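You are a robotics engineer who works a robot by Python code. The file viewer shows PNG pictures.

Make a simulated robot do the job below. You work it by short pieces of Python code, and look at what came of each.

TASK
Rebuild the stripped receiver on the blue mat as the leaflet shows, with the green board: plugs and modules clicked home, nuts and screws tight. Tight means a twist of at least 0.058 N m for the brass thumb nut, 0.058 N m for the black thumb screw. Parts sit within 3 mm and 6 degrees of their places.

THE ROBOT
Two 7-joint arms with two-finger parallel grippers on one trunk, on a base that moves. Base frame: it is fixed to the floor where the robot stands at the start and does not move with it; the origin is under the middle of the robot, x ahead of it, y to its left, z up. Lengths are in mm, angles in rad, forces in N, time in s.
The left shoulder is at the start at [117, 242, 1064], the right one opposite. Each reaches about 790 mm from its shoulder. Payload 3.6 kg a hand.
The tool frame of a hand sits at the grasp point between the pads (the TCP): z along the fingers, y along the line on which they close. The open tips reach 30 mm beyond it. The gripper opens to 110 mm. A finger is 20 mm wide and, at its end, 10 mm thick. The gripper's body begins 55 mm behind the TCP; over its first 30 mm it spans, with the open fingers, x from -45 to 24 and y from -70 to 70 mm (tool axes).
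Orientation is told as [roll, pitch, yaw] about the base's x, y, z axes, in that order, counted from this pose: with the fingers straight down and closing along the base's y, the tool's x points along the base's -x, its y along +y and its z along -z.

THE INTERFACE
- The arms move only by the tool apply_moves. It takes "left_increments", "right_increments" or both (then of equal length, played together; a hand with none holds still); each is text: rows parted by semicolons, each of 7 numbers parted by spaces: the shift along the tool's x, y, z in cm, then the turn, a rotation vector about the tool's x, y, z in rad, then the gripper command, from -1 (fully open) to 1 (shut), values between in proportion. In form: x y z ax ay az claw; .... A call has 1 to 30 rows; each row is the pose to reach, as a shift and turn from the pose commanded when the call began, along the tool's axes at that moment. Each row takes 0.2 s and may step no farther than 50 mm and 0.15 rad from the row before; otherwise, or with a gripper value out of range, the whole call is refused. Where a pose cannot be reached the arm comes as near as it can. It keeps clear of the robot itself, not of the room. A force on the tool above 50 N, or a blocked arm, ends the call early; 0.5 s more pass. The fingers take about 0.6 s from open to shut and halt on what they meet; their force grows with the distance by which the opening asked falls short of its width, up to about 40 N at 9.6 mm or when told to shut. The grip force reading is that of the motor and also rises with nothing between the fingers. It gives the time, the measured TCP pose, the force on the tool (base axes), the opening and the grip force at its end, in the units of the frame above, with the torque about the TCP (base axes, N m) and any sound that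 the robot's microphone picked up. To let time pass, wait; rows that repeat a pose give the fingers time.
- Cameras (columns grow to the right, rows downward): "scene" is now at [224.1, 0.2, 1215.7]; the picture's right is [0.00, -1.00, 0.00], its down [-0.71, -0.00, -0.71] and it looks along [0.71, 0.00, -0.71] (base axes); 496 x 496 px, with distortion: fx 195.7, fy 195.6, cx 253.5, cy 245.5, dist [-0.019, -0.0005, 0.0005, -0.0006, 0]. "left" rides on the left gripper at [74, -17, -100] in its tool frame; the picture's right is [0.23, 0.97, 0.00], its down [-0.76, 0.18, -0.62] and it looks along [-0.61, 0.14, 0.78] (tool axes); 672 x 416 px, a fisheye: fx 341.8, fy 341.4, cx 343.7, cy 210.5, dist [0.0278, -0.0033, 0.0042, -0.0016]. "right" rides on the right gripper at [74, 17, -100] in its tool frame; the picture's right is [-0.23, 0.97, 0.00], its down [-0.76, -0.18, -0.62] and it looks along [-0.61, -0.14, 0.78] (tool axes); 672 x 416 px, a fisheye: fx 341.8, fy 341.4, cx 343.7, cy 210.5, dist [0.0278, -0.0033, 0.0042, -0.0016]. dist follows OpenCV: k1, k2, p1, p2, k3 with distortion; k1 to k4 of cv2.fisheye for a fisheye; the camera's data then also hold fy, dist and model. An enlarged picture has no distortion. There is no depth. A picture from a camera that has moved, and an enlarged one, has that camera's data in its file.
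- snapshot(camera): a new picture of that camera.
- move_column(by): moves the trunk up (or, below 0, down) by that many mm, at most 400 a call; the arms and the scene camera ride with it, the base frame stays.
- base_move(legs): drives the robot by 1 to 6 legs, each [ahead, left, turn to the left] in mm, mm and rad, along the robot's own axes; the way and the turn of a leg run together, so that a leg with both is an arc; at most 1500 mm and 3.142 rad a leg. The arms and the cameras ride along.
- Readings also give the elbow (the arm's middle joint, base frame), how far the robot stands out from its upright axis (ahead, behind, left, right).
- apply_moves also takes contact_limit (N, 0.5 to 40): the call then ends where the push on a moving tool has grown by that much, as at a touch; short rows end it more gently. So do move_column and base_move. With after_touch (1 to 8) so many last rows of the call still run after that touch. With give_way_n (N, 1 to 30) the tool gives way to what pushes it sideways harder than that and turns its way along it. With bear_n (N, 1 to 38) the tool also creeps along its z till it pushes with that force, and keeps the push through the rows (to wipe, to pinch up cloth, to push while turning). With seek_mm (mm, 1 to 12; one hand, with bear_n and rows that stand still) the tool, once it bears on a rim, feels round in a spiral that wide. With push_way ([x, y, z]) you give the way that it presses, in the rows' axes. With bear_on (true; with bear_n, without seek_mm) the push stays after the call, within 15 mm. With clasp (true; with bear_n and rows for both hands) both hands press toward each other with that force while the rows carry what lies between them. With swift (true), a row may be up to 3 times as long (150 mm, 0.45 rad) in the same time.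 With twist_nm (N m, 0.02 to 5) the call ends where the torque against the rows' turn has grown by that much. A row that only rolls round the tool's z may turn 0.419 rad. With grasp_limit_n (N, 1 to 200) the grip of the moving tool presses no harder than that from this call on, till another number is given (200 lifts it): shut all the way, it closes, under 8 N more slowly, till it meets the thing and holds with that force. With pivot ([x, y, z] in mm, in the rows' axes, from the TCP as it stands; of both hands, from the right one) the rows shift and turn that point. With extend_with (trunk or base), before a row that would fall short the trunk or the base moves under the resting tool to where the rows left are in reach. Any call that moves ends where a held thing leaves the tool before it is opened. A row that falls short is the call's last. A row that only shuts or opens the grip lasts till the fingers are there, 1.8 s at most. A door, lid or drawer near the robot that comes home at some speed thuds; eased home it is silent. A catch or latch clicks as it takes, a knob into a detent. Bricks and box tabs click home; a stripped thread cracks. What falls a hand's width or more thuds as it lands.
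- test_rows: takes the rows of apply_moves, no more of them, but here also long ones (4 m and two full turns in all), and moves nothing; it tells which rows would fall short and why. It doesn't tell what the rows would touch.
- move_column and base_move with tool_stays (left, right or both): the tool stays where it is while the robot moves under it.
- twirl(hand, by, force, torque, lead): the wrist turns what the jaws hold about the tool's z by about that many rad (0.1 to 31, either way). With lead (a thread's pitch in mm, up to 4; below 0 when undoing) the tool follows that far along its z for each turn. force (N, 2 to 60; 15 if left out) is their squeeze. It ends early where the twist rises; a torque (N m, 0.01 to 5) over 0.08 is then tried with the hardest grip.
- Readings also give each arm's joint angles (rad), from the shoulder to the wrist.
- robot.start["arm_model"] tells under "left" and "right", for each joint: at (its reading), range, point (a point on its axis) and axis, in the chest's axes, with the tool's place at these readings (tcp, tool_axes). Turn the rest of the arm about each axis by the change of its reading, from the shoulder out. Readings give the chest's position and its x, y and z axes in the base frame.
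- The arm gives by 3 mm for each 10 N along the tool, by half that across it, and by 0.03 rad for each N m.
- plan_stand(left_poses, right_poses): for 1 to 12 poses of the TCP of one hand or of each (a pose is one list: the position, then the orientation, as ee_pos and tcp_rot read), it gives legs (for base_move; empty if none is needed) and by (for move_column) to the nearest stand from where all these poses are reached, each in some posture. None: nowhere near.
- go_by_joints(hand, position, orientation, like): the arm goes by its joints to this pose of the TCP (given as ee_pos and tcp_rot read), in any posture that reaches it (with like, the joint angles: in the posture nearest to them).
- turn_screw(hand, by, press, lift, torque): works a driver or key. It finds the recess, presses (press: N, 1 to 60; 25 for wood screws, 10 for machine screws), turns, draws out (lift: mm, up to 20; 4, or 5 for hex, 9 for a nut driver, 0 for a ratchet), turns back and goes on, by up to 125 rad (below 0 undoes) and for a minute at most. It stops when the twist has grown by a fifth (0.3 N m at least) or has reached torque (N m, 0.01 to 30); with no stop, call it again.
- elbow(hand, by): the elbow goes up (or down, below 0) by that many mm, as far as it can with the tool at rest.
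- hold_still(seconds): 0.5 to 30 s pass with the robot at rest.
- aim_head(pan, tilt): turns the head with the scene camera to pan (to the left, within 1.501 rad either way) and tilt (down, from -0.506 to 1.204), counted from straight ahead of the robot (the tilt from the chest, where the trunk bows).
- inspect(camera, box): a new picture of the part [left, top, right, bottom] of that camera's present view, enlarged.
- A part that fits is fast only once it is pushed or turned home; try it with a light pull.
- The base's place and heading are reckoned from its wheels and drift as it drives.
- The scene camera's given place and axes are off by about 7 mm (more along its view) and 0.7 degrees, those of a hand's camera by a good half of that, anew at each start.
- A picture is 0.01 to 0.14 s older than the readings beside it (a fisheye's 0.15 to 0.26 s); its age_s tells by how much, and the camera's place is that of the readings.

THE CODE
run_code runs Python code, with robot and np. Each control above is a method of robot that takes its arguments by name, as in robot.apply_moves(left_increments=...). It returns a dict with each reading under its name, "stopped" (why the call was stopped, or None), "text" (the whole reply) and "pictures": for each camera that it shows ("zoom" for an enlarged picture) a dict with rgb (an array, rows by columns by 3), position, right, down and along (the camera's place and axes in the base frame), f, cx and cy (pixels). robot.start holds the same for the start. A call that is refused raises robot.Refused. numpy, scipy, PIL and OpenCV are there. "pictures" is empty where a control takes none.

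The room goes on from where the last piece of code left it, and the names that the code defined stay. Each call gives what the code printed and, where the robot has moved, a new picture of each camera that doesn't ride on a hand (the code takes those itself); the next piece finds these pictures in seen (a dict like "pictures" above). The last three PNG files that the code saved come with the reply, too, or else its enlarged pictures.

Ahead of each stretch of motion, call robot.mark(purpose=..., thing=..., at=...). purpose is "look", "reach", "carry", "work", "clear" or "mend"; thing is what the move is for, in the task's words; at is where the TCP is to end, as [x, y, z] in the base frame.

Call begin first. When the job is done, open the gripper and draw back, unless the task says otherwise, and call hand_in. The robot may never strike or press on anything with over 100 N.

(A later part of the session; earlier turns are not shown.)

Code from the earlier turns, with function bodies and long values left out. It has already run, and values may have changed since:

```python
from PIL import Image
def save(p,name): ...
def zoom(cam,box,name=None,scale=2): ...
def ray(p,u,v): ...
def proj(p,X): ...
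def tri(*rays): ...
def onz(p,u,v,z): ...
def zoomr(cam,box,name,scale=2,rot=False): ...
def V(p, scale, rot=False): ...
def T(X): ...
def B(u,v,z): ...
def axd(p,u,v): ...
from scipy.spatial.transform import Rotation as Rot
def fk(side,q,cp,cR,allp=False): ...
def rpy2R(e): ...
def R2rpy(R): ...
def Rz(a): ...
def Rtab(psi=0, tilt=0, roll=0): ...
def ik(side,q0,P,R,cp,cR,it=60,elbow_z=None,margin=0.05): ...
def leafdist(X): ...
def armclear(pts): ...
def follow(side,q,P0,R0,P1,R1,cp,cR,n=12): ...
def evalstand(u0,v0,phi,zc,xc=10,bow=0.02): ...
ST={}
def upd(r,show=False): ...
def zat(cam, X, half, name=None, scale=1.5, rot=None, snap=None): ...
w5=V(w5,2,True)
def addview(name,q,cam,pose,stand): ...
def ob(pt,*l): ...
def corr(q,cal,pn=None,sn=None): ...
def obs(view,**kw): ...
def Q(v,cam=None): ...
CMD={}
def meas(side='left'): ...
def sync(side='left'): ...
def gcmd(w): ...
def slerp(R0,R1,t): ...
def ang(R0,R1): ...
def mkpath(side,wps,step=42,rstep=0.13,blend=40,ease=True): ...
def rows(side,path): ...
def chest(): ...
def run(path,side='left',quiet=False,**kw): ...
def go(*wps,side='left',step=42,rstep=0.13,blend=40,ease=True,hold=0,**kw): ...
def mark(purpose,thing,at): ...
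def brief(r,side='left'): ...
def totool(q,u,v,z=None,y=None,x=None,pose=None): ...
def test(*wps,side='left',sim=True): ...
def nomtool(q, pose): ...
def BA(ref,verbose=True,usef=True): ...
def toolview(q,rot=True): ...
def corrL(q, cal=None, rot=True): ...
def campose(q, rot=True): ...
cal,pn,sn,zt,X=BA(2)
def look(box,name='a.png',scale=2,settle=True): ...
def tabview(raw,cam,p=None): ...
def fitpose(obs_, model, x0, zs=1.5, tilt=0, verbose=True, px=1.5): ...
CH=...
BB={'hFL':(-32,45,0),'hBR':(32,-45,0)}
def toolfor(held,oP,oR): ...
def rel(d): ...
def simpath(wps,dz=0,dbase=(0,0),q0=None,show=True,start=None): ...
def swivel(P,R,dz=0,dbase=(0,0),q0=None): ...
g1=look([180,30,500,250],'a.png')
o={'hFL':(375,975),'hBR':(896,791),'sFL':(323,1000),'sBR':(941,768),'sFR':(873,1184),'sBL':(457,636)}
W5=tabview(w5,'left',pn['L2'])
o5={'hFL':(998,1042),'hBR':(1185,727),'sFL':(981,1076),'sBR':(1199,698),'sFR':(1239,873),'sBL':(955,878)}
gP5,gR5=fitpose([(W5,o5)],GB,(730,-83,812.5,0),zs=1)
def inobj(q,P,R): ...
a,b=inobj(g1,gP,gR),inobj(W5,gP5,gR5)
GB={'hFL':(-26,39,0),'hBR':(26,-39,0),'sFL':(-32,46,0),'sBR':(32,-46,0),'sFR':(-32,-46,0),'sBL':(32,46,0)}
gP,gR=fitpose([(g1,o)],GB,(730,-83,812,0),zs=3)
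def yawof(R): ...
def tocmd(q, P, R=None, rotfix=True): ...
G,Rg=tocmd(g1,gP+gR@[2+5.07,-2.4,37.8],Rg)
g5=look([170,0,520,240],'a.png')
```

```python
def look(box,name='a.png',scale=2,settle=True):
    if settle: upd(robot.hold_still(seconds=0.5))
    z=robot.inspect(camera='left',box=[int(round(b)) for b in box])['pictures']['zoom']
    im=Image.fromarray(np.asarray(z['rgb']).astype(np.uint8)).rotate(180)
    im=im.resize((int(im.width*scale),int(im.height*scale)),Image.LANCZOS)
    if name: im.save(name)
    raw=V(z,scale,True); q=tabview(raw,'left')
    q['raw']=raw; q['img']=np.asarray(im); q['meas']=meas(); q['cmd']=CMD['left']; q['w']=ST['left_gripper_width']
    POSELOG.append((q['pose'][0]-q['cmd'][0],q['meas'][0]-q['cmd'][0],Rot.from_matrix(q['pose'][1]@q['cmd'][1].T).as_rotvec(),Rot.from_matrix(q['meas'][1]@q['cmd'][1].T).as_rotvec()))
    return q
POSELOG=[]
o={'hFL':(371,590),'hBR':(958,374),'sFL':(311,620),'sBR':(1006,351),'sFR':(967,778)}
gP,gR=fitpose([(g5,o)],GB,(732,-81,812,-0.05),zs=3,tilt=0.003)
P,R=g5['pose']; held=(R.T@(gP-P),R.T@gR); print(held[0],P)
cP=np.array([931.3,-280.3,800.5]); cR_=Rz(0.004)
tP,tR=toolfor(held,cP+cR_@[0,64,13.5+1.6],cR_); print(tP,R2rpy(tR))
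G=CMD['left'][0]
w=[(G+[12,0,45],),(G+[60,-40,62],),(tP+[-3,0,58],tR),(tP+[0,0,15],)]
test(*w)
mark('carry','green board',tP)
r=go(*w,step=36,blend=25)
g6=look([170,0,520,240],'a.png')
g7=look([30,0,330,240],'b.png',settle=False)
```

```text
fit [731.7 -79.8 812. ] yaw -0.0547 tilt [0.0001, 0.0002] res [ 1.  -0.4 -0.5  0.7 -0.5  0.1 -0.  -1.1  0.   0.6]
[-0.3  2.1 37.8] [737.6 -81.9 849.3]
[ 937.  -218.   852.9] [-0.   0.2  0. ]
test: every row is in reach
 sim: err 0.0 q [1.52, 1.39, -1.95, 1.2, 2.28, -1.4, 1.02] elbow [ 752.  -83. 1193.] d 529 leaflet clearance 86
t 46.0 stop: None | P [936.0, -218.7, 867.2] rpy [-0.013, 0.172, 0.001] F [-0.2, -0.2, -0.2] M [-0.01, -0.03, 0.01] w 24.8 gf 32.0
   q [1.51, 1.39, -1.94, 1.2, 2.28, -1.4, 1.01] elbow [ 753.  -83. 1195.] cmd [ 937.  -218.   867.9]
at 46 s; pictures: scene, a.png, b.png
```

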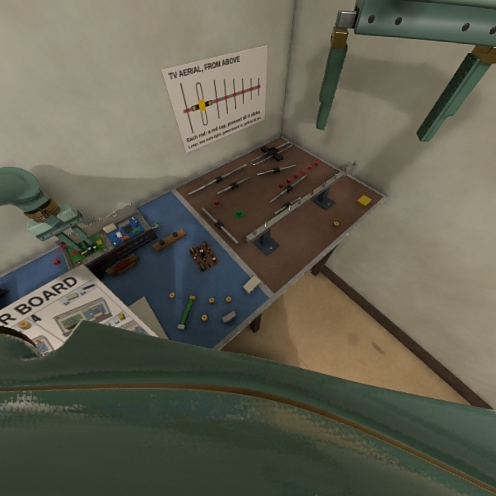

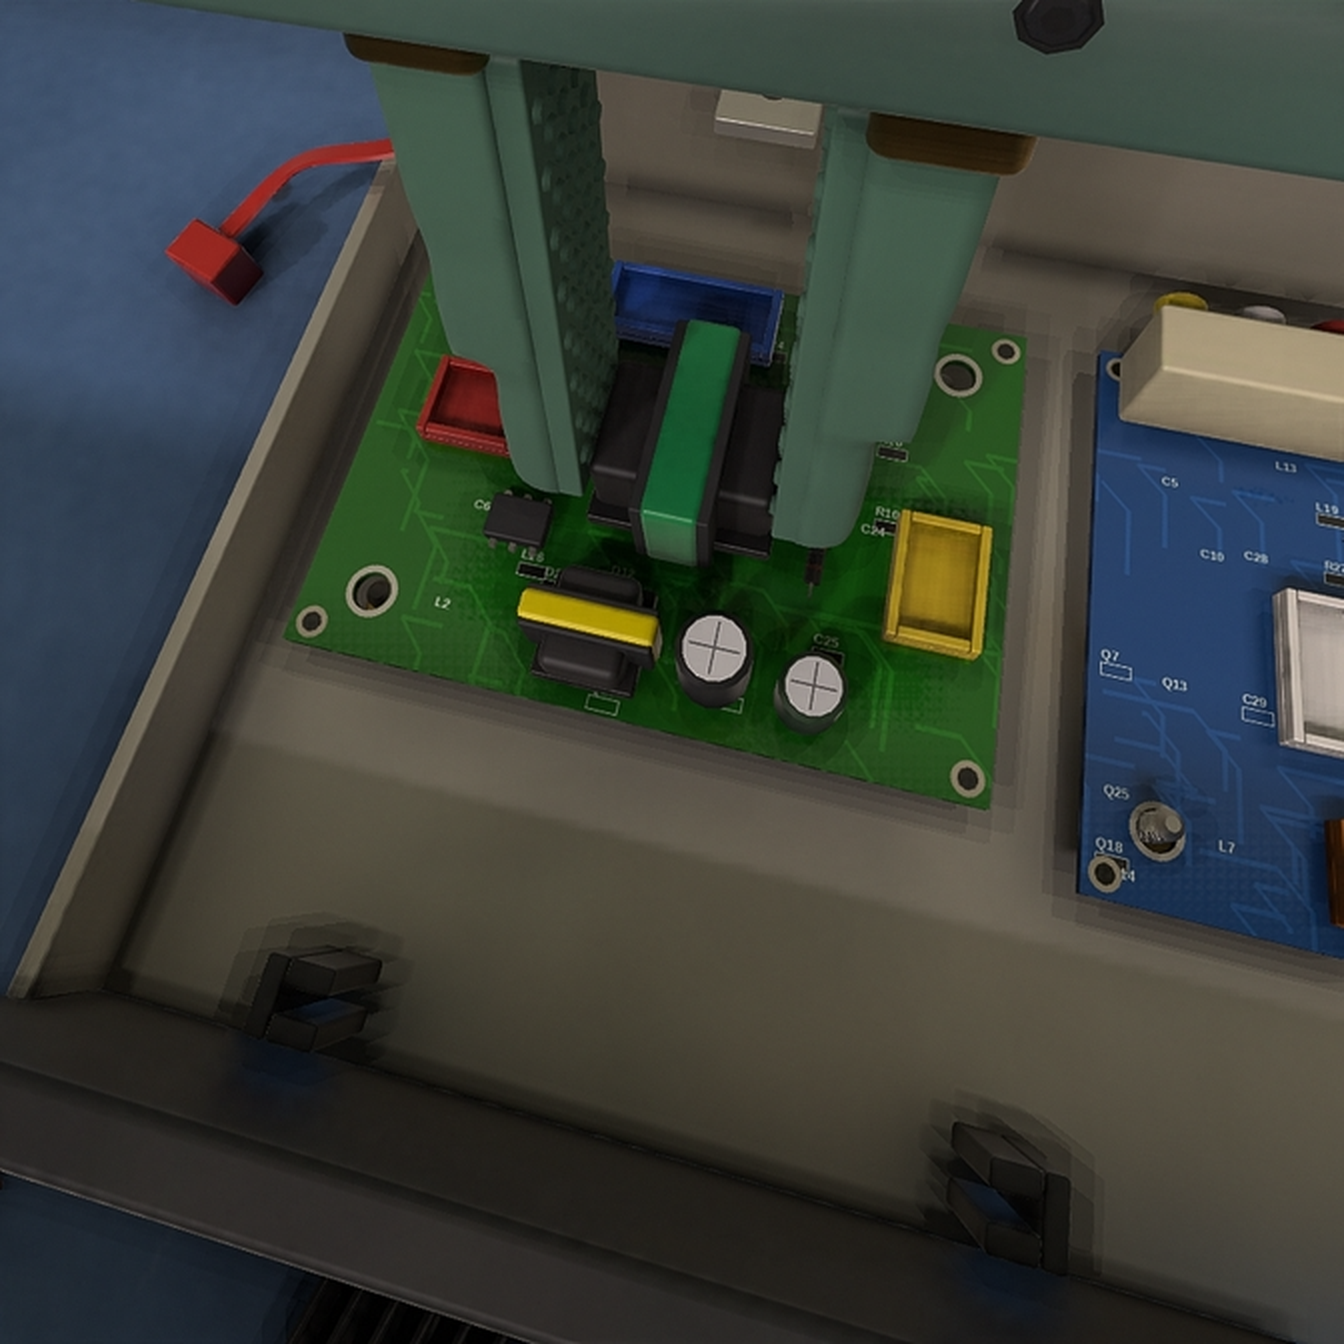

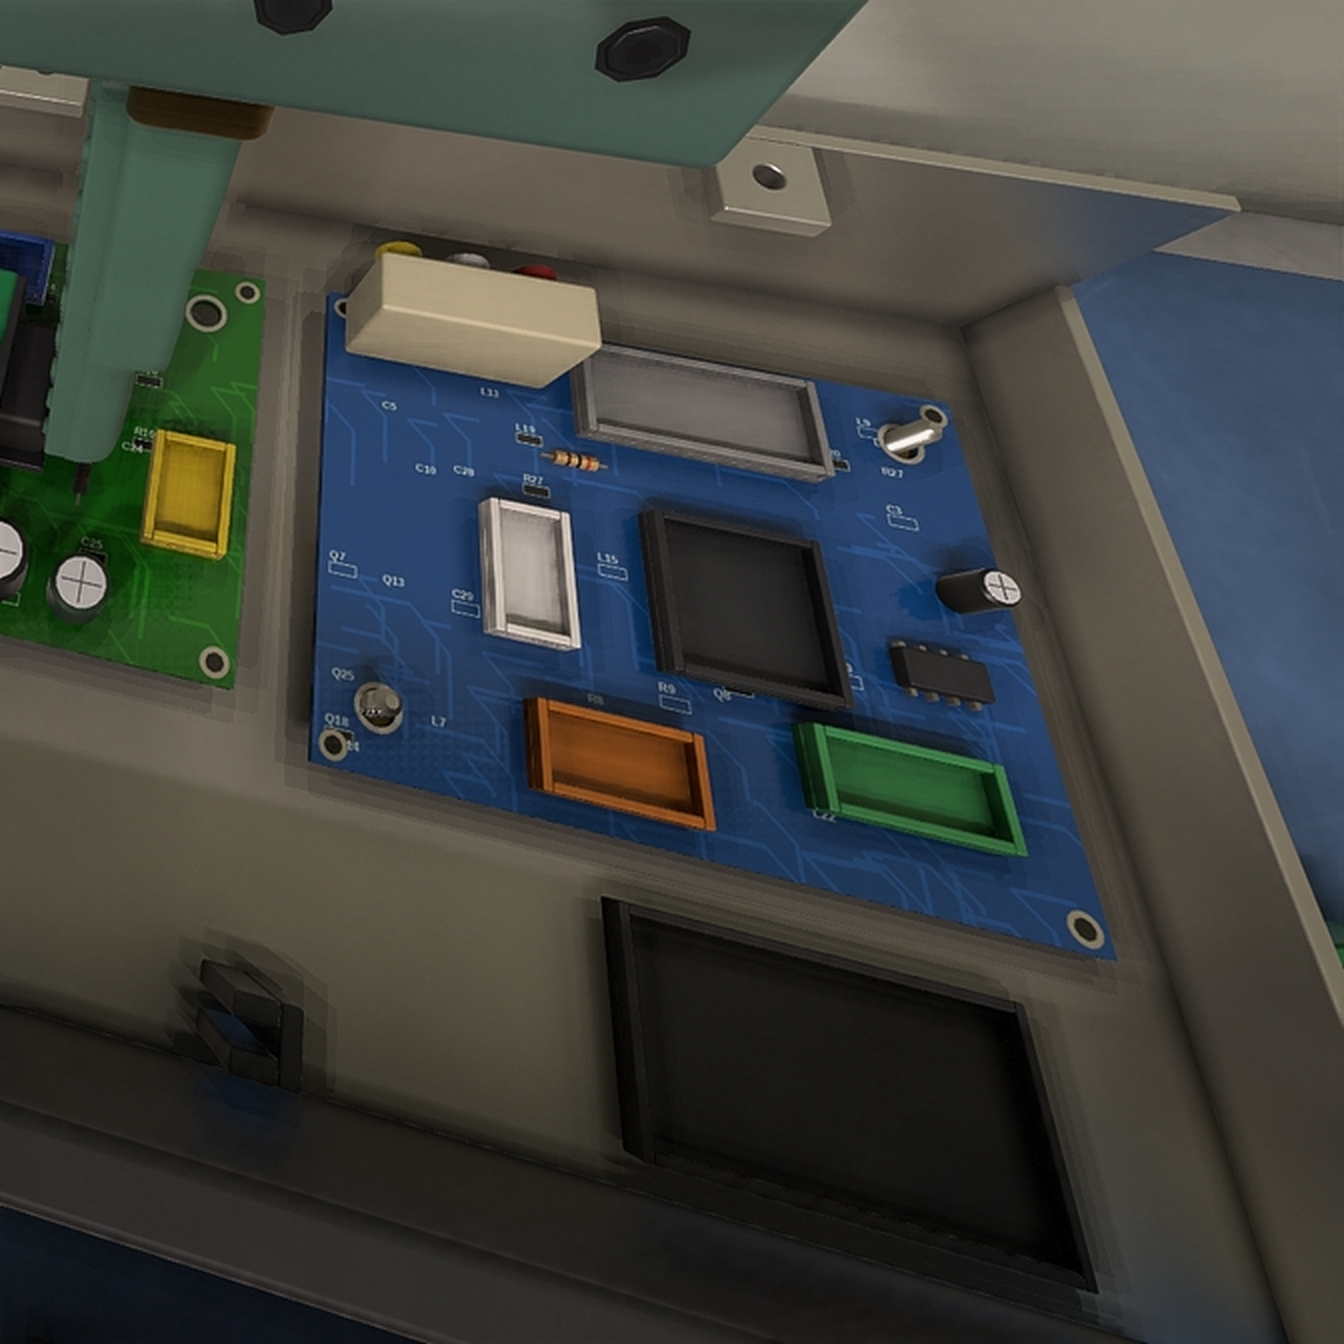

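```python
cP,cR_=fitpose([(g7,{'tabR':(769,175),'sFR':(388,701),'sBR':(936,427)}),(g6,{'sFR':(1171,824)})],CH,(931.7,-279.9,800.5,0))
bP,bR=fitpose([(g7,{'sFL':(333,744),'sBR':(933,415),'sFR':(1085,929)}),(g6,{'sFL':(1105,873),'hFL':(1158,831)})],BB,(931,-336,815.6,0))
print('blue in chassis',cR_.T@(bP-cP))
P,R=g6['pose']
gPn,gRn=P+R@held[0],R@held[1]
for h,s in(('hFL','sFL'),('hBR','sBL')):
    a=gPn+gRn@np.array(GB[h]); b=cP+cR_@np.array(CH[s]); print(h,a,b,b-a,proj(g6,b))
g8=look([400,40,500,140],'a.png',settle=False)
print(proj(g8,cP+cR_@np.array(CH['sFL'])))
```

```text
fit [ 930.6 -279.7  801.7] yaw 0.0026 tilt [-0.0, 0.0] res [ 2.4 -1.1  1.5  0.5 -3.   0.8 -1.  -0. ]
fit [ 930.8 -337.2  816.8] yaw 0.0034 tilt [-0.0, -0.0] res [-0.1  0.2 -0.1  0.5  0.  -0.2 -0.2  0.4  0.4 -0.7]
blue in chassis [  0.  -57.5  15.1]
hFL [ 903.5 -178.2  830.5] [ 904.4 -176.8  825. ] [ 0.9  1.4 -5.5] [375.6 590.9]
hBR [ 955.4 -256.3  830.6] [ 956.6 -254.7  825. ] [ 1.1  1.6 -5.6] [941.2 381.6]
[898.6 190.2]
at 46 s; pictures: a.png
```

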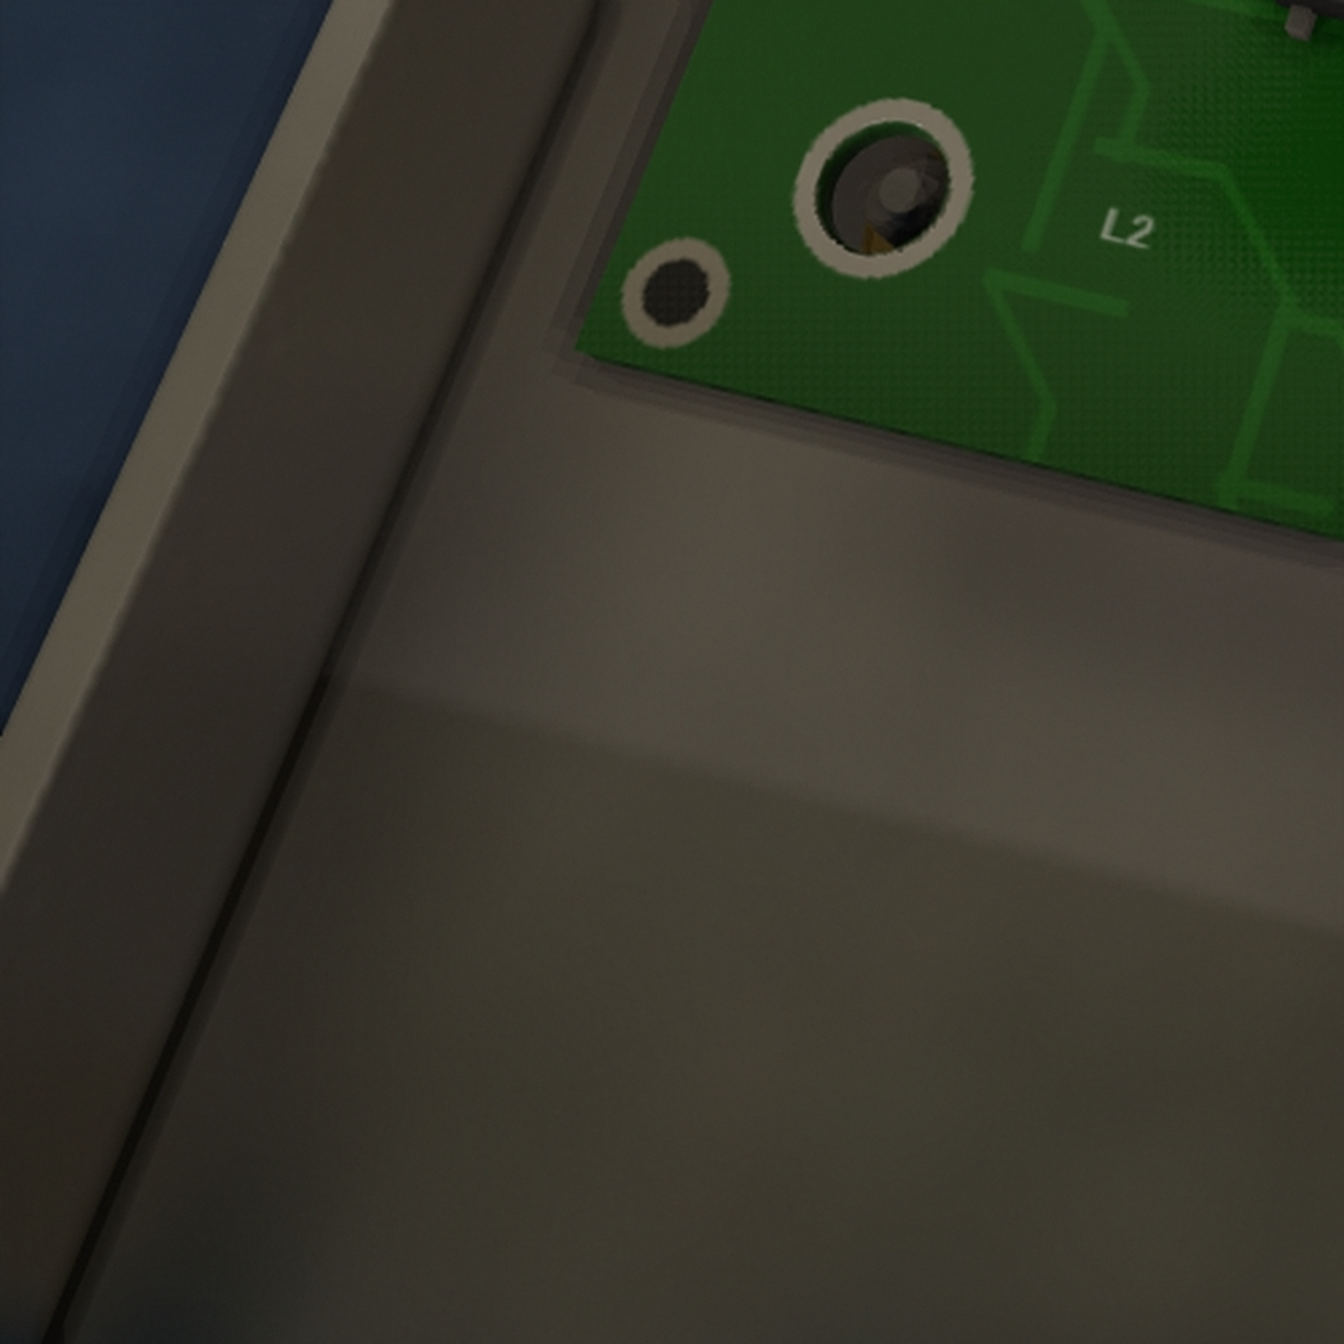

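```python
def bright(q,name,g=0.5):
    im=(np.clip(q['img']/255.,0,1)**g*255).astype(np.uint8); Image.fromarray(im).save(name)
g9=look([230,0,520,6],None,settle=False); bright(g9,'a.png',0.55)
cP6,cR6=cP.copy(),cR_.copy(); bP6,bR6=bP.copy(),bR.copy()
r=go((rel([1.0,1.4,-2]),),(rel([1.0,1.4,-18]),),step=3,contact_limit=4,blend=1)
g10=look([170,0,520,240],'b.png',settle=False)
```

```text
t 48.5 stop: stopped in row 8 (left hand): the force on the tool changed by as much as was asked; the commanded pose now lies on the row's line, as far along as the tool got | P [938.1, -215.7, 855.3] rpy [-0.012, 0.171, -0.001] F [0.2, 0.2, -1.3] M [-0.01, -0.01, -0.01] w 24.8 gf 31.0
   q [1.47, 1.37, -1.95, 1.15, 2.3, -1.35, 0.96] elbow [ 754.  -90. 1187.] cmd [ 938.1 -215.7  855.3]
   > stopped in row 8 (left hand): the force on the tool changed by as much as was asked; the commanded pose now lies on the row's line, as far along as the tool got
at 49 s; pictures: scene, a.png, b.png
```

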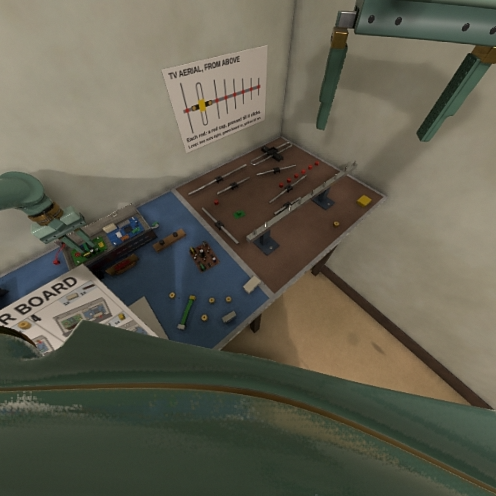

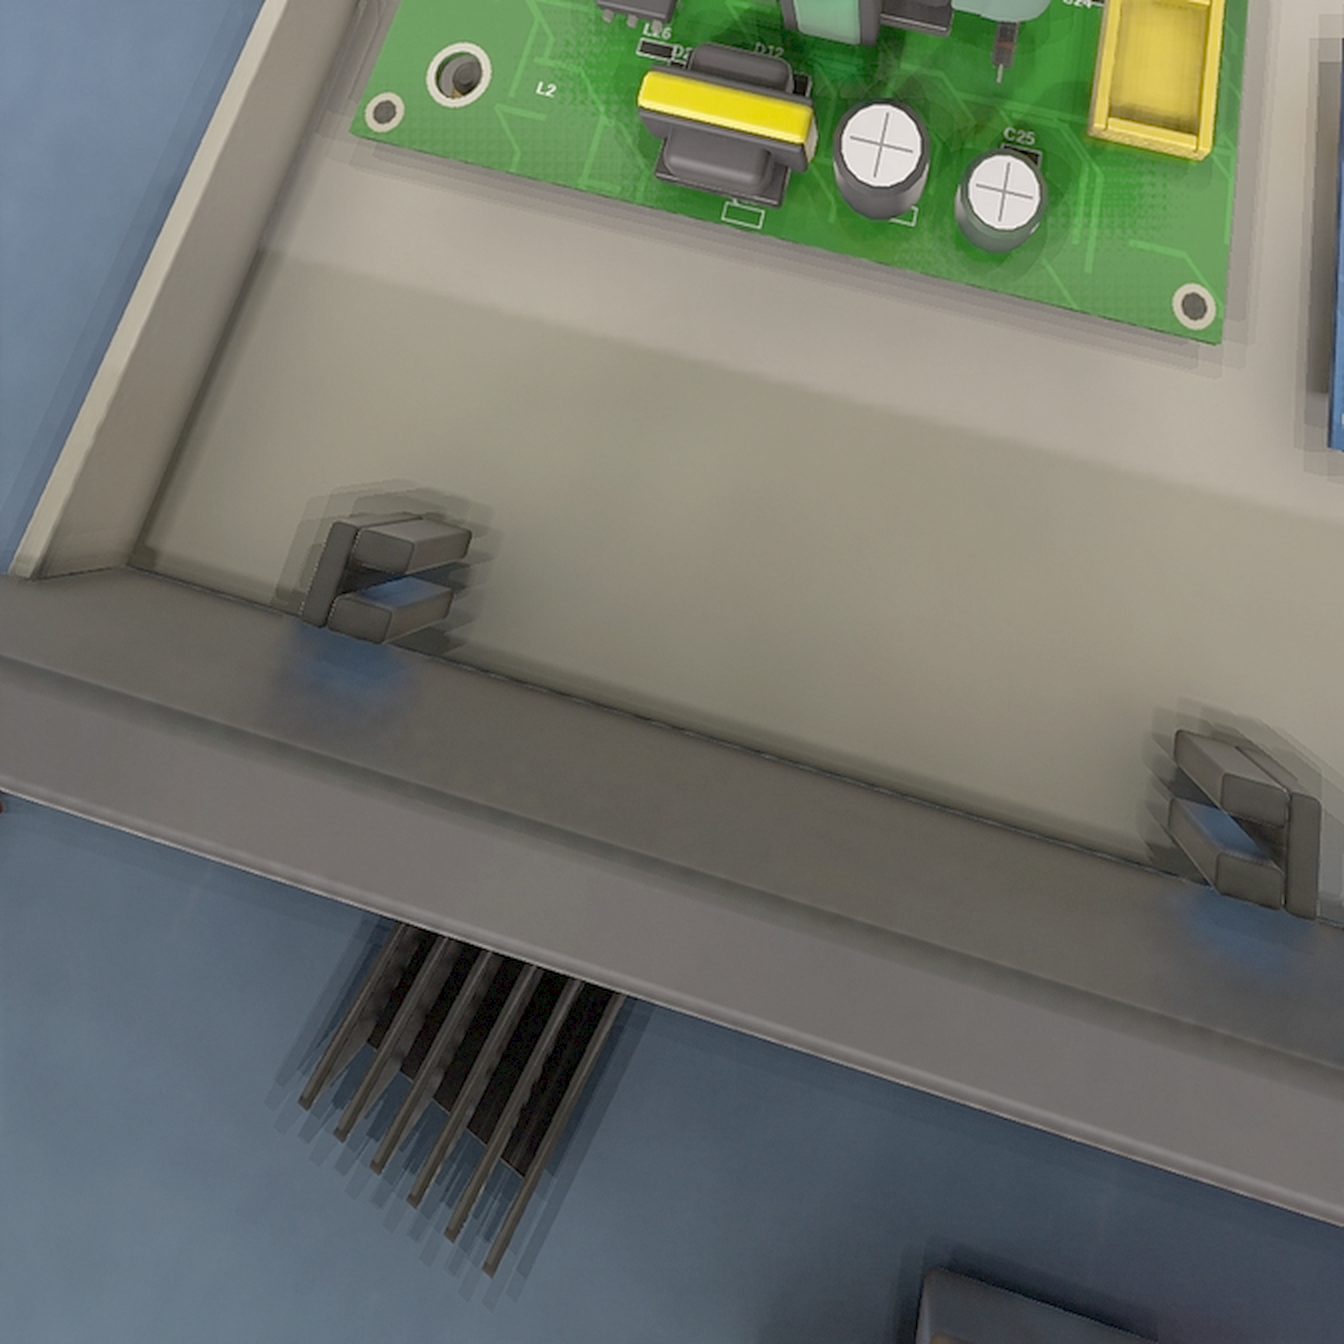

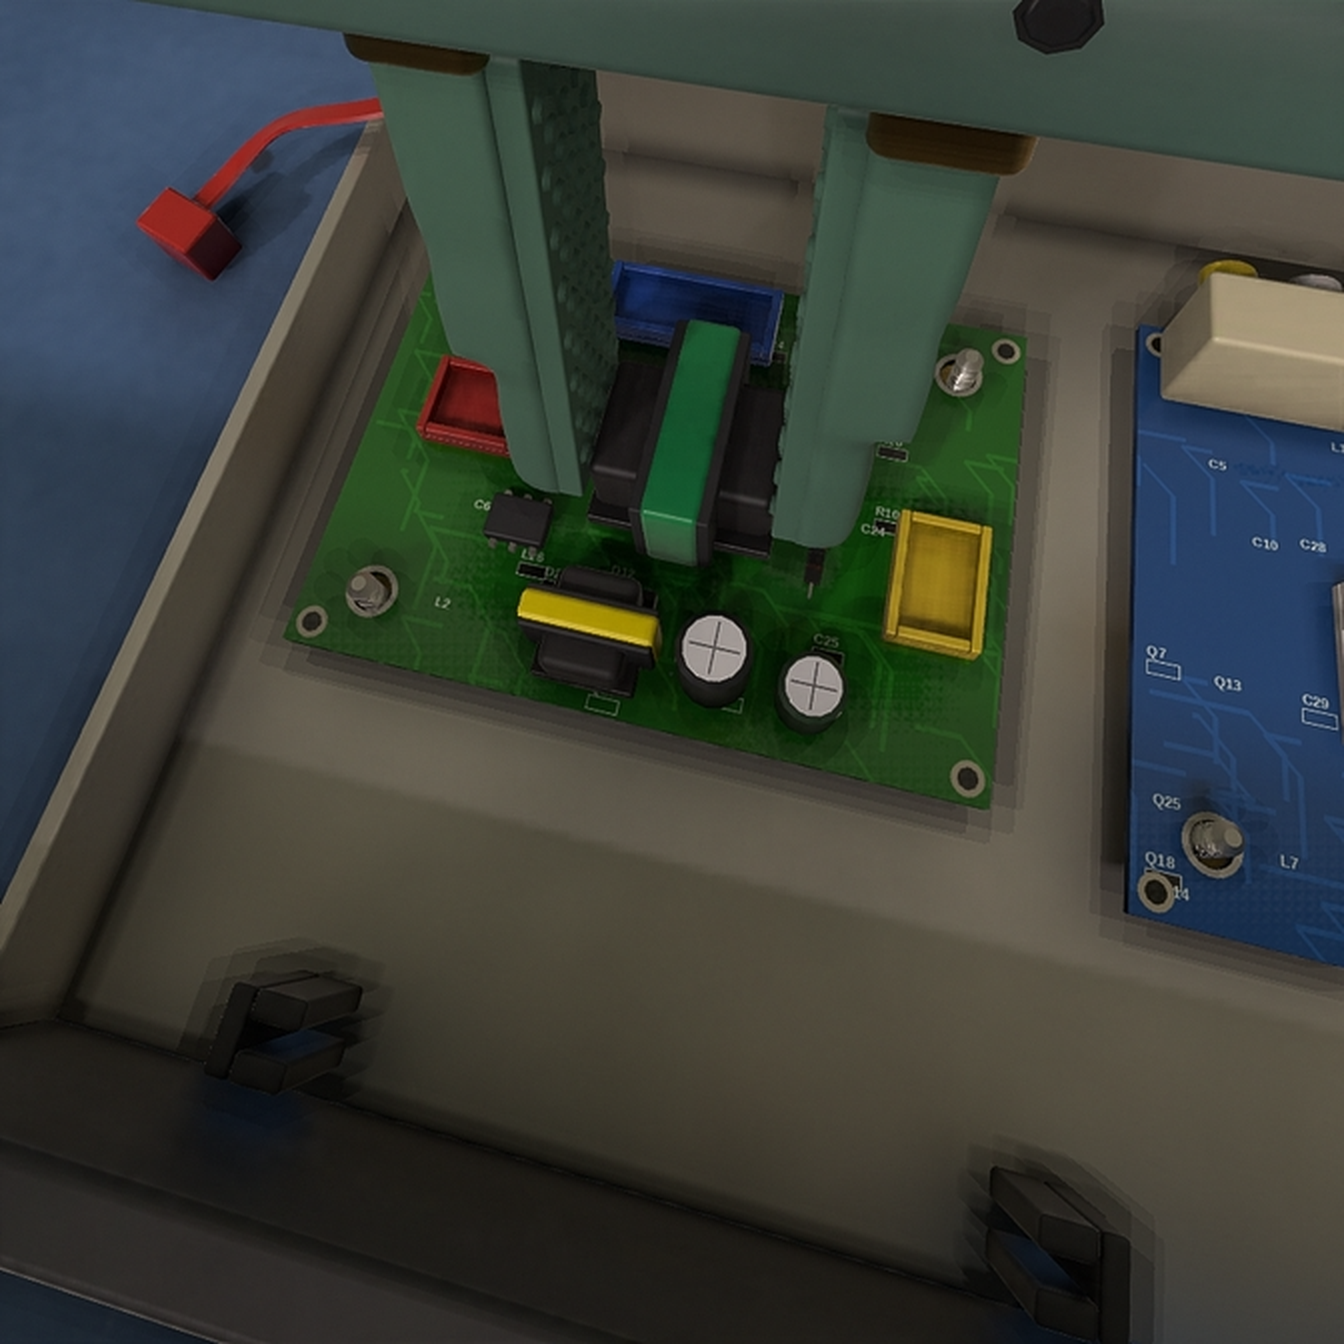

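```python
mark('clear','green board',rel([0,0,60]))
r=go((None,None,37),ease=False,quiet=True)
g11=look([170,0,520,240],'a.png')
CMD['left']=(CMD['left'][0],Rtab(0,-0.17))
for psi in (-0.9,-0.45,0):
    Rn=Rtab(psi)
    w=[(rel([0,0,62]),),((780,-420,935),Rtab(psi/2),34),((533,-429,890),Rn),((533,-429,838),)]
    print('psi',psi); test(*w)
for psi in (-0.9,0):
    Rn=Rtab(psi)
    for N in ((618,-351.5),(505,-466),(506,-387),(465,-440)):
        print(psi,N); test((rel([0,0,62]),),((780,-440,935),Rtab(psi/2),34),((N[0],N[1]-30,890),Rn),((N[0],N[1],838),))
```

```text
psi -0.9
test: every row is in reach
 sim: err 0.0 q [1.38, 0.72, -2.03, 2.29, 1.37, -1.5, 2.17] elbow [ 758. -278. 1131.] d 301 leaflet clearance 75
psi -0.45
test: every row is in reach
 sim: err 0.0 q [1.4, 0.72, -2.04, 2.29, 1.37, -1.49, 2.63] elbow [ 758. -280. 1134.] d 300 leaflet clearance 77
psi 0
test: left hand would fall short: row 14, 15 (row 14: joint 7 at its end (1 is at the shoulder); short by 8.0 mm and 0.0 rad; another posture of the arm reaches the last pose; with extend_with the robot looks for a place from which the rows are in reach)
 sim: err 0.0 q [0.42, 0.66, -0.97, 2.29, 1.5, -2.32, 2.95] elbow [ 660. -174.  975.] d 300 leaflet clearance 8
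-0.9 (618, -351.5)
test: every row is in reach
 sim: err 0.0 q [1.38, 1.17, -2.06, 2.36, 1.28, -1.36, 1.76] elbow [ 766. -142. 1161.] d 284 leaflet clearance 32
-0.9 (505, -466)
test: every row is in reach
 sim: err 0.0 q [1.42, 0.54, -2.03, 2.2, 1.44, -1.49, 2.24] elbow [ 739. -331. 1131.] d 324 leaflet clearance 97
-0.9 (506, -387)
test: every row is in reach
 sim: err 0.0 q [1.34, 0.72, -2.11, 2.43, 1.26, -1.57, 2.35] elbow [ 755. -273. 1120.] d 266 leaflet clearance 50
-0.9 (465, -440)
test: every row is in reach
 sim: err 0.0 q [1.39, 0.46, -2.07, 2.29, 1.39, -1.56, 2.46] elbow [ 725. -351. 1119.] d 301 leaflet clearance 90
0 (618, -351.5)
test: every row is in reach
 sim: err 0.0 q [1.41, 1.16, -2.1, 2.36, 1.27, -1.35, 2.67] elbow [ 768. -145. 1165.] d 284 leaflet clearance 33
0 (505, -466)
test: left hand would fall short: row 15, 16, 17 (row 15: joint 3, 7 at its end (1 is at the shoulder); short by 12.0 mm and 0.017 rad; another posture of the arm reaches the last pose; with extend_with the robot looks for a place from which the rows are in reach)
 sim: err 4.0 q [0.25, 0.35, -0.77, 2.2, 1.51, -2.68, 2.98] elbow [ 573. -200.  925.] d 325 leaflet clearance 1
0 (506, -387)
test: left hand would fall short: row 15, 16, 17 (row 15: joint 7 at its end (1 is at the shoulder); short by 42.0 mm and 0.017 rad; another posture of the arm reaches the last pose; with extend_with the robot looks for a place from which the rows are in reach)
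 sim: err 0.0 q [-0.06, 0.4, -0.6, 2.43, 1.44, -2.75, 2.88] elbow [ 532. -117.  926.] d 265 leaflet clearance 1
0 (465, -440)
test: left hand would fall short: row 15, 16, 17, 18 (row 15: joint 7 at its end (1 is at the shoulder); short by 32.0 mm and 0.0 rad; another posture of the arm reaches the last pose; with extend_with the robot looks for a place from which the rows are in reach)
 sim: err 17.9 q [0.44, 0.57, -1.14, 2.28, 1.36, -2.23, 2.98] elbow [ 643. -196.  961.] d 305 leaflet clearance 3
at 50 s; pictures: scene, a.png
```

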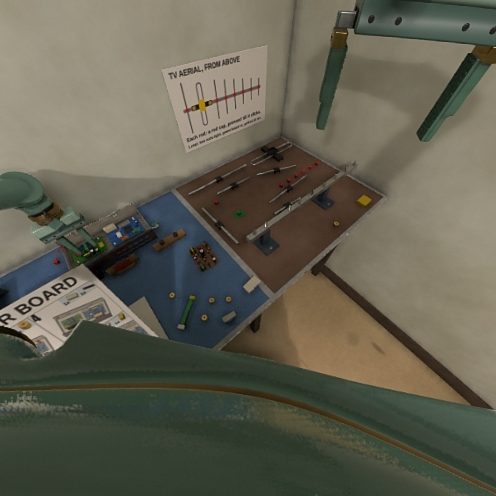

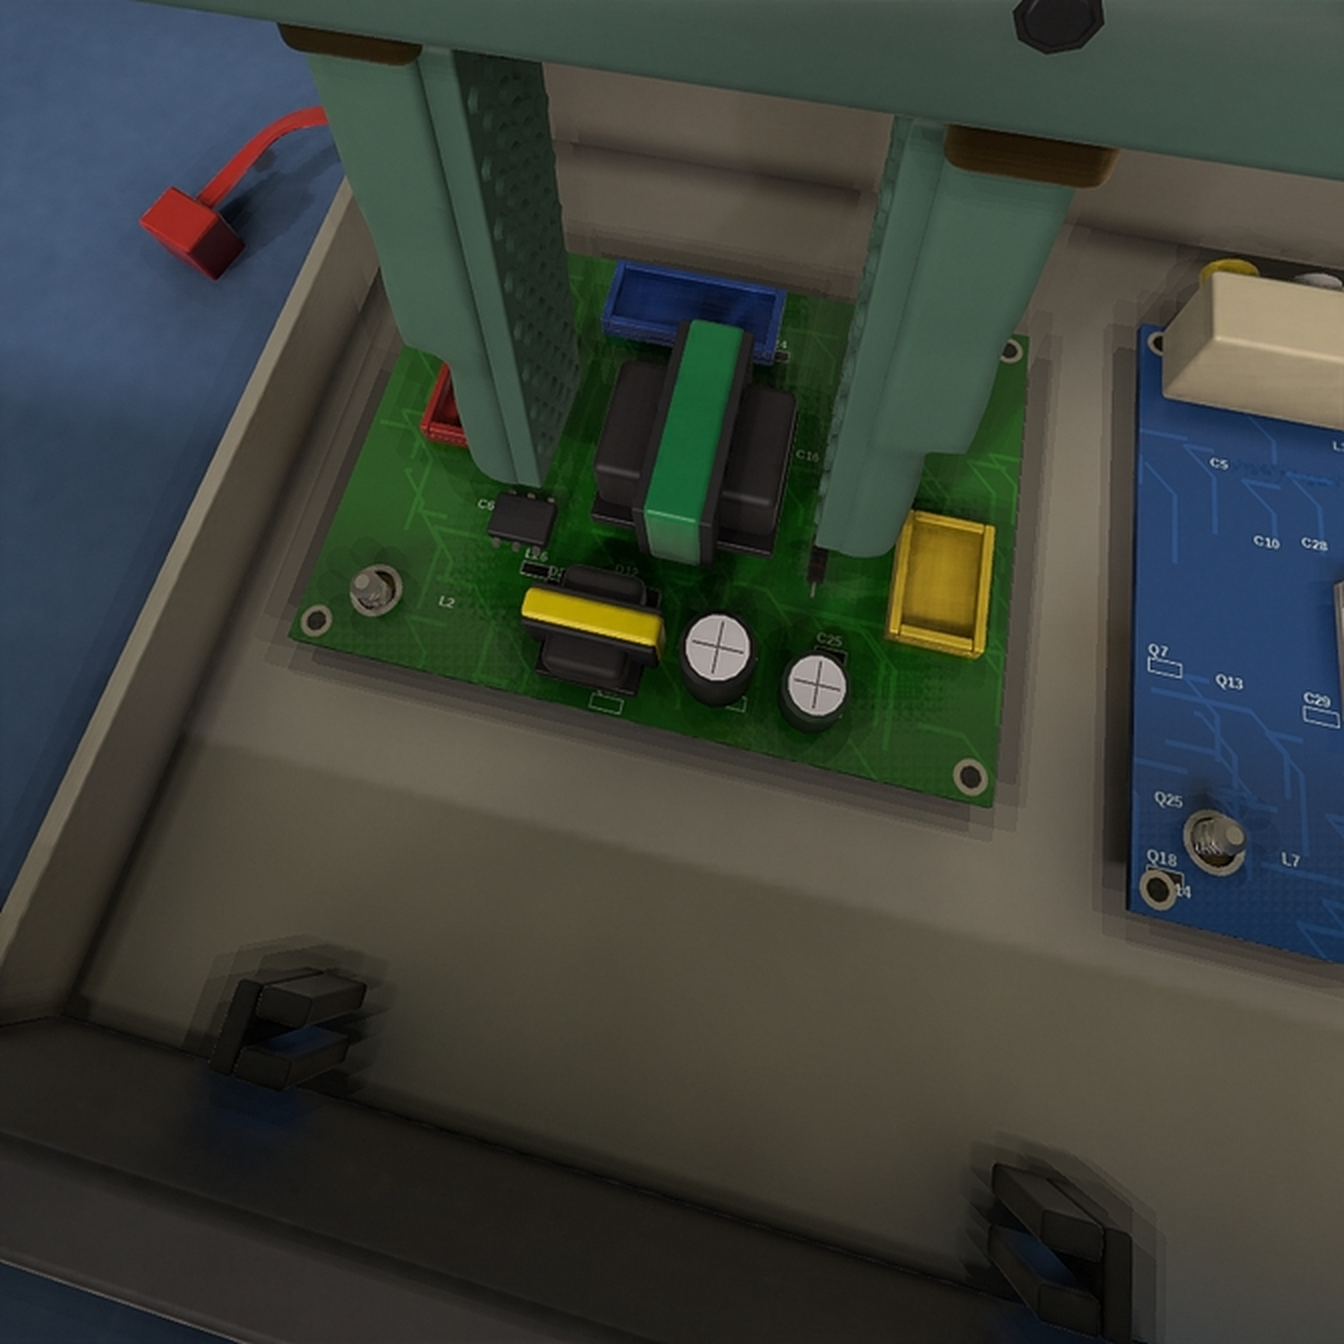

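```python
Rn=Rtab(-1.2)
for dz in (0,60,120,180):
    print('dz',dz)
    for N in ((533,-429),(618,-351.5),(505,-466),(506,-387)):
        w=[(rel([0,0,62]),),((780,-440,935),Rtab(-0.6),34),((N[0],N[1]-20,890),Rn),((N[0],N[1],838),)]
        q_=simpath(w,dz)
for N in ((618,-351.5),(506,-387)):
    w=[(rel([0,0,62]),),((780,-440,935),Rtab(-0.6),34),((N[0],N[1]-20,890),Rn),((N[0],N[1],838),)]
    swivel((N[0],N[1],838),Rn,q0=simpath(w,0,show=False))
```

```text
dz 0
 sim: err 0.0 0.00 q [1.39, 0.72, -2.03, 2.29, 1.37, -1.5, 1.87] elbow [ 758. -278. 1131.] d 301 clear 75 75
 sim: err 0.0 0.00 q [1.37, 1.17, -2.04, 2.36, 1.28, -1.37, 1.46] elbow [ 766. -141. 1160.] d 284 clear 32 32
 sim: err 0.0 0.00 q [1.4, 0.55, -2.01, 2.2, 1.44, -1.51, 1.94] elbow [ 739. -329. 1128.] d 324 clear 94 94
 sim: err 0.0 0.00 q [1.33, 0.73, -2.1, 2.43, 1.26, -1.58, 2.05] elbow [ 755. -271. 1118.] d 266 clear 48 48
dz 60
 sim: err 0.0 0.00 q [1.3, 0.66, -2.11, 2.13, 1.21, -1.35, 1.82] elbow [ 746. -288. 1165.] d 342 clear 85 85
 sim: err 0.0 0.00 q [1.29, 1.06, -2.13, 2.19, 1.1, -1.2, 1.46] elbow [ 765. -168. 1197.] d 327 clear 37 37
 sim: err 0.0 0.00 q [1.31, 0.5, -2.09, 2.05, 1.29, -1.37, 1.88] elbow [ 726. -333. 1160.] d 363 clear 114 114
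 sim: err 0.0 0.00 q [1.23, 0.68, -2.17, 2.25, 1.09, -1.43, 1.98] elbow [ 743. -275. 1151.] d 311 clear 57 57
dz 120
 sim: err 0.0 0.00 q [1.24, 0.56, -2.22, 1.94, 1.08, -1.16, 1.79] elbow [ 729. -308. 1203.] d 388 clear 104 104
 sim: err 0.0 0.00 q [1.24, 0.92, -2.25, 1.99, 0.97, -1.01, 1.5] elbow [ 760. -204. 1233.] d 375 clear 46 46
 sim: err 0.0 0.00 q [1.25, 0.41, -2.2, 1.86, 1.17, -1.18, 1.83] elbow [ 707. -348. 1198.] d 407 clear 133 133
 sim: err 0.0 0.00 q [1.18, 0.59, -2.26, 2.05, 0.96, -1.25, 1.95] elbow [ 727. -292. 1189.] d 362 clear 77 77
dz 180
 sim: err 134.0 0.24 q [0.74, -0.2, -2.54, 0.06, 2.52, -1.0, 0.34] elbow [ 502. -378. 1139.] d 601 clear 167 176
 sim: err 0.0 0.00 q [1.21, 0.74, -2.39, 1.77, 0.85, -0.79, 1.58] elbow [ 746. -249. 1267.] d 426 clear 56 56
 sim: err 0.0 0.00 q [1.21, 0.28, -2.35, 1.63, 1.09, -0.95, 1.81] elbow [ 679. -372. 1239.] d 454 clear 161 161
 sim: err 0.0 0.00 q [1.14, 0.45, -2.38, 1.82, 0.85, -1.04, 1.97] elbow [ 703. -320. 1229.] d 414 clear 102 102
1 [1.37, 1.17, -2.04, 2.36, 1.28, -1.37, 1.46] [ 766. -141. 1160.] 32
1 [1.63, 1.09, -2.36, 2.36, 1.23, -1.22, 1.51] [ 775. -169. 1189.] 39
-1 [1.37, 1.17, -2.04, 2.36, 1.28, -1.37, 1.46] [ 766. -141. 1160.] 32
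-1 [1.08, 1.21, -1.72, 2.36, 1.31, -1.48, 1.42] [ 755. -121. 1137.] 28
-1 [0.79, 1.21, -1.4, 2.36, 1.34, -1.59, 1.39] [ 742. -105. 1114.] 26
-1 [0.51, 1.17, -1.08, 2.36, 1.36, -1.71, 1.36] [ 725.  -90. 1089.] 25
-1 [0.24, 1.08, -0.76, 2.36, 1.39, -1.86, 1.32] [ 700.  -76. 1058.] 24
-1 [0.03, 0.92, -0.48, 2.36, 1.43, -2.08, 1.28] [ 659.  -65. 1017.] 10
-1 [-0.1, 0.68, -0.26, 2.36, 1.47, -2.35, 1.23] [599. -68. 972.] 5
-1 [-0.16, 0.41, -0.09, 2.36, 1.5, -2.65, 1.19] [530. -92. 935.] 1
1 [1.33, 0.73, -2.1, 2.43, 1.26, -1.58, 2.05] [ 755. -271. 1118.] 48
1 [1.56, 0.59, -2.35, 2.43, 1.19, -1.35, 2.14] [ 752. -321. 1165.] 83
1 [1.73, 0.41, -2.54, 2.43, 1.09, -1.14, 2.27] [ 733. -370. 1207.] 114
-1 [1.33, 0.73, -2.1, 2.43, 1.26, -1.58, 2.05] [ 755. -271. 1118.] 48
-1 [1.07, 0.81, -1.82, 2.43, 1.31, -1.78, 1.98] [ 743. -229. 1076.] 24
-1 [0.8, 0.83, -1.53, 2.43, 1.35, -1.97, 1.92] [ 721. -193. 1038.] 13
-1 [0.52, 0.79, -1.24, 2.43, 1.39, -2.16, 1.87] [ 688. -163. 1003.] 3
-1 [0.26, 0.69, -0.96, 2.43, 1.42, -2.38, 1.81] [ 641. -138.  969.] 1
-1 [0.04, 0.53, -0.71, 2.43, 1.44, -2.61, 1.74] [ 575. -121.  939.] 2
-1 [-0.14, 0.29, -0.51, 2.43, 1.41, -2.84, 1.61] [ 494. -119.  920.] 40
at 50 s; pictures: none, as the robot has not moved
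```

```python
def trunk(zc):
    bow=np.interp(zc,[1068,1218.5,1467],[0.276,0.121,0.01]); return 360*np.sin(bow)+1,bow
def standpose(u0,v0,phi,zc):
    xc,bow=trunk(zc); return np.array([u0,v0,zc])+Rz(phi)@[xc,0,0],Rz(phi)@Rot.from_euler('y',bow).as_matrix()
def simstand(stand,start,wps,q):
    cp,cR=standpose(*stand); sv=CMD['left']; CMD['left']=start; p=mkpath('left',wps); CMD['left']=sv; mc=1e9; me=0
    q,*_=ik('left',q,start[0],start[1],cp,cR,it=60)
    for P,R,g in p:
        q,e1,e2,pts=ik('left',q,P,R,cp,cR,it=15); mc=min(mc,armclear(pts)); me=max(me,e1)
    return q,mc,me,pts
print(T(np.array(ST['robot x, y, heading'][:2]+[0])),chest()[0],standpose(237.4,-307.9,-0.904,1218.5)[0])
q00=np.array(ST['left_joint angles'])
for stand in [(237,-308,-0.904,1218),(237,-308,-1.1,1250),(237,-280,-1.2,1260),(237,-250,-1.3,1260),(237,-300,-1.3,1280),(237,-220,-1.4,1260),(237,-280,-1.45,1290),(237,-360,-1.1,1280)]:
    out=[]; st0=(np.array([900.,-290,930]),Rtab(-0.3))
    for N in ((533,-429),(618,-351.5),(505,-466),(506,-387),(465,-440),(528,-329)):
        q,mc,me,pts=simstand(stand,st0,[((780,-420,930),Rtab(-0.9)),((N[0]+20,N[1]-30,890),Rtab(-1.5)),((N[0],N[1],838),)],q00)
        rf=Rz(-stand[2])@np.array([N[0]-stand[0],N[1]-stand[1],0])
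        out.append('%d%s(q4 %.1f q7 %.1f x%d y%d)'%(mc,'!' if me>1 else '',q[3],q[6],rf[0],rf[1]))
    q,mc,me,pts=simstand(stand,st0,[((963,-381,860),Rtab(0))],q00)
    print(stand,' '.join(out),'| far d',round(np.linalg.norm(pts[5]-pts[1])))
```

```text
[ 237.4 -307.9    0. ] [ 263.3 -341.1 1221.2] [ 264.9 -342.8 1218.5]
(237, -308, -0.904, 1218) 75(q4 2.3 q7 1.6 x278 y157) 31(q4 2.4 q7 1.2 x269 y272) 92(q4 2.2 q7 1.7 x289 y112) 47(q4 2.4 q7 1.8 x228 y162) 84(q4 2.3 q7 1.9 x244 y97) 4!(q4 2.5 q7 1.6 x196 y215) | far d 551
(237, -308, -1.1, 1250) 97(q4 2.3 q7 1.7 x242 y208) 42(q4 2.4 q7 1.2 x211 y319) 122(q4 2.3 q7 1.7 x262 y167) 70!(q4 2.4 q7 1.8 x192 y203) 114(q4 2.3 q7 2.0 x221 y143) 18!(q4 2.5 q7 1.7 x150 y249) | far d 539
(237, -280, -1.2, 1260) 105(q4 2.3 q7 1.7 x246 y221) 47(q4 2.3 q7 1.3 x204 y329) 133(q4 2.2 q7 1.8 x270 y182) 79(q4 2.4 q7 1.9 x197 y211) 126(q4 2.3 q7 2.0 x231 y154) 28!(q4 2.5 q7 1.8 x151 y253) | far d 541
(237, -250, -1.3, 1260) 110(q4 2.3 q7 1.7 x251 y237) 51(q4 2.3 q7 1.4 x199 y339) 138(q4 2.2 q7 1.8 x279 y200) 85(q4 2.4 q7 1.9 x203 y222) 131(q4 2.3 q7 2.0 x244 y168) 36!(q4 2.5 q7 1.9 x153 y259) | far d 540
(237, -300, -1.3, 1280) 123(q4 2.3 q7 1.8 x203 y250) 57(q4 2.3 q7 1.4 x151 y353) 156(q4 2.3 q7 1.8 x231 y213) 99!(q4 2.4 q7 2.0 x155 y235) 145(q4 2.3 q7 2.1 x195 y182) 49!(q4 2.5 q7 2.0 x105 y272) | far d 539
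(237, -220, -1.4, 1260) 114(q4 2.3 q7 1.7 x256 y256) 53(q4 2.3 q7 1.4 x194 y353) 143(q4 2.2 q7 1.8 x287 y222) 91(q4 2.4 q7 1.9 x210 y236) 136(q4 2.3 q7 2.0 x255 y187) 43!(q4 2.5 q7 1.9 x156 y268) | far d 542
(237, -280, -1.45, 1290) 141(q4 2.3 q7 1.9 x183 y275) 66(q4 2.3 q7 1.6 x116 y369) 164(q4 2.3 q7 1.9 x216 y243) 121!(q4 2.4 q7 2.1 x138 y254) 152(q4 2.3 q7 2.2 x186 y207) 71!(q4 2.4 q7 2.2 x83 y282) | far d 542
(237, -360, -1.1, 1280) 106(q4 2.3 q7 1.7 x195 y232) 48(q4 2.3 q7 1.2 x165 y343) 140(q4 2.3 q7 1.8 x216 y190) 78!(q4 2.4 q7 1.8 x146 y227) 133(q4 2.3 q7 2.0 x174 y166) 31!(q4 2.5 q7 1.8 x104 y273) | far d 543
at 50 s; pictures: none, as the robot has not moved
```

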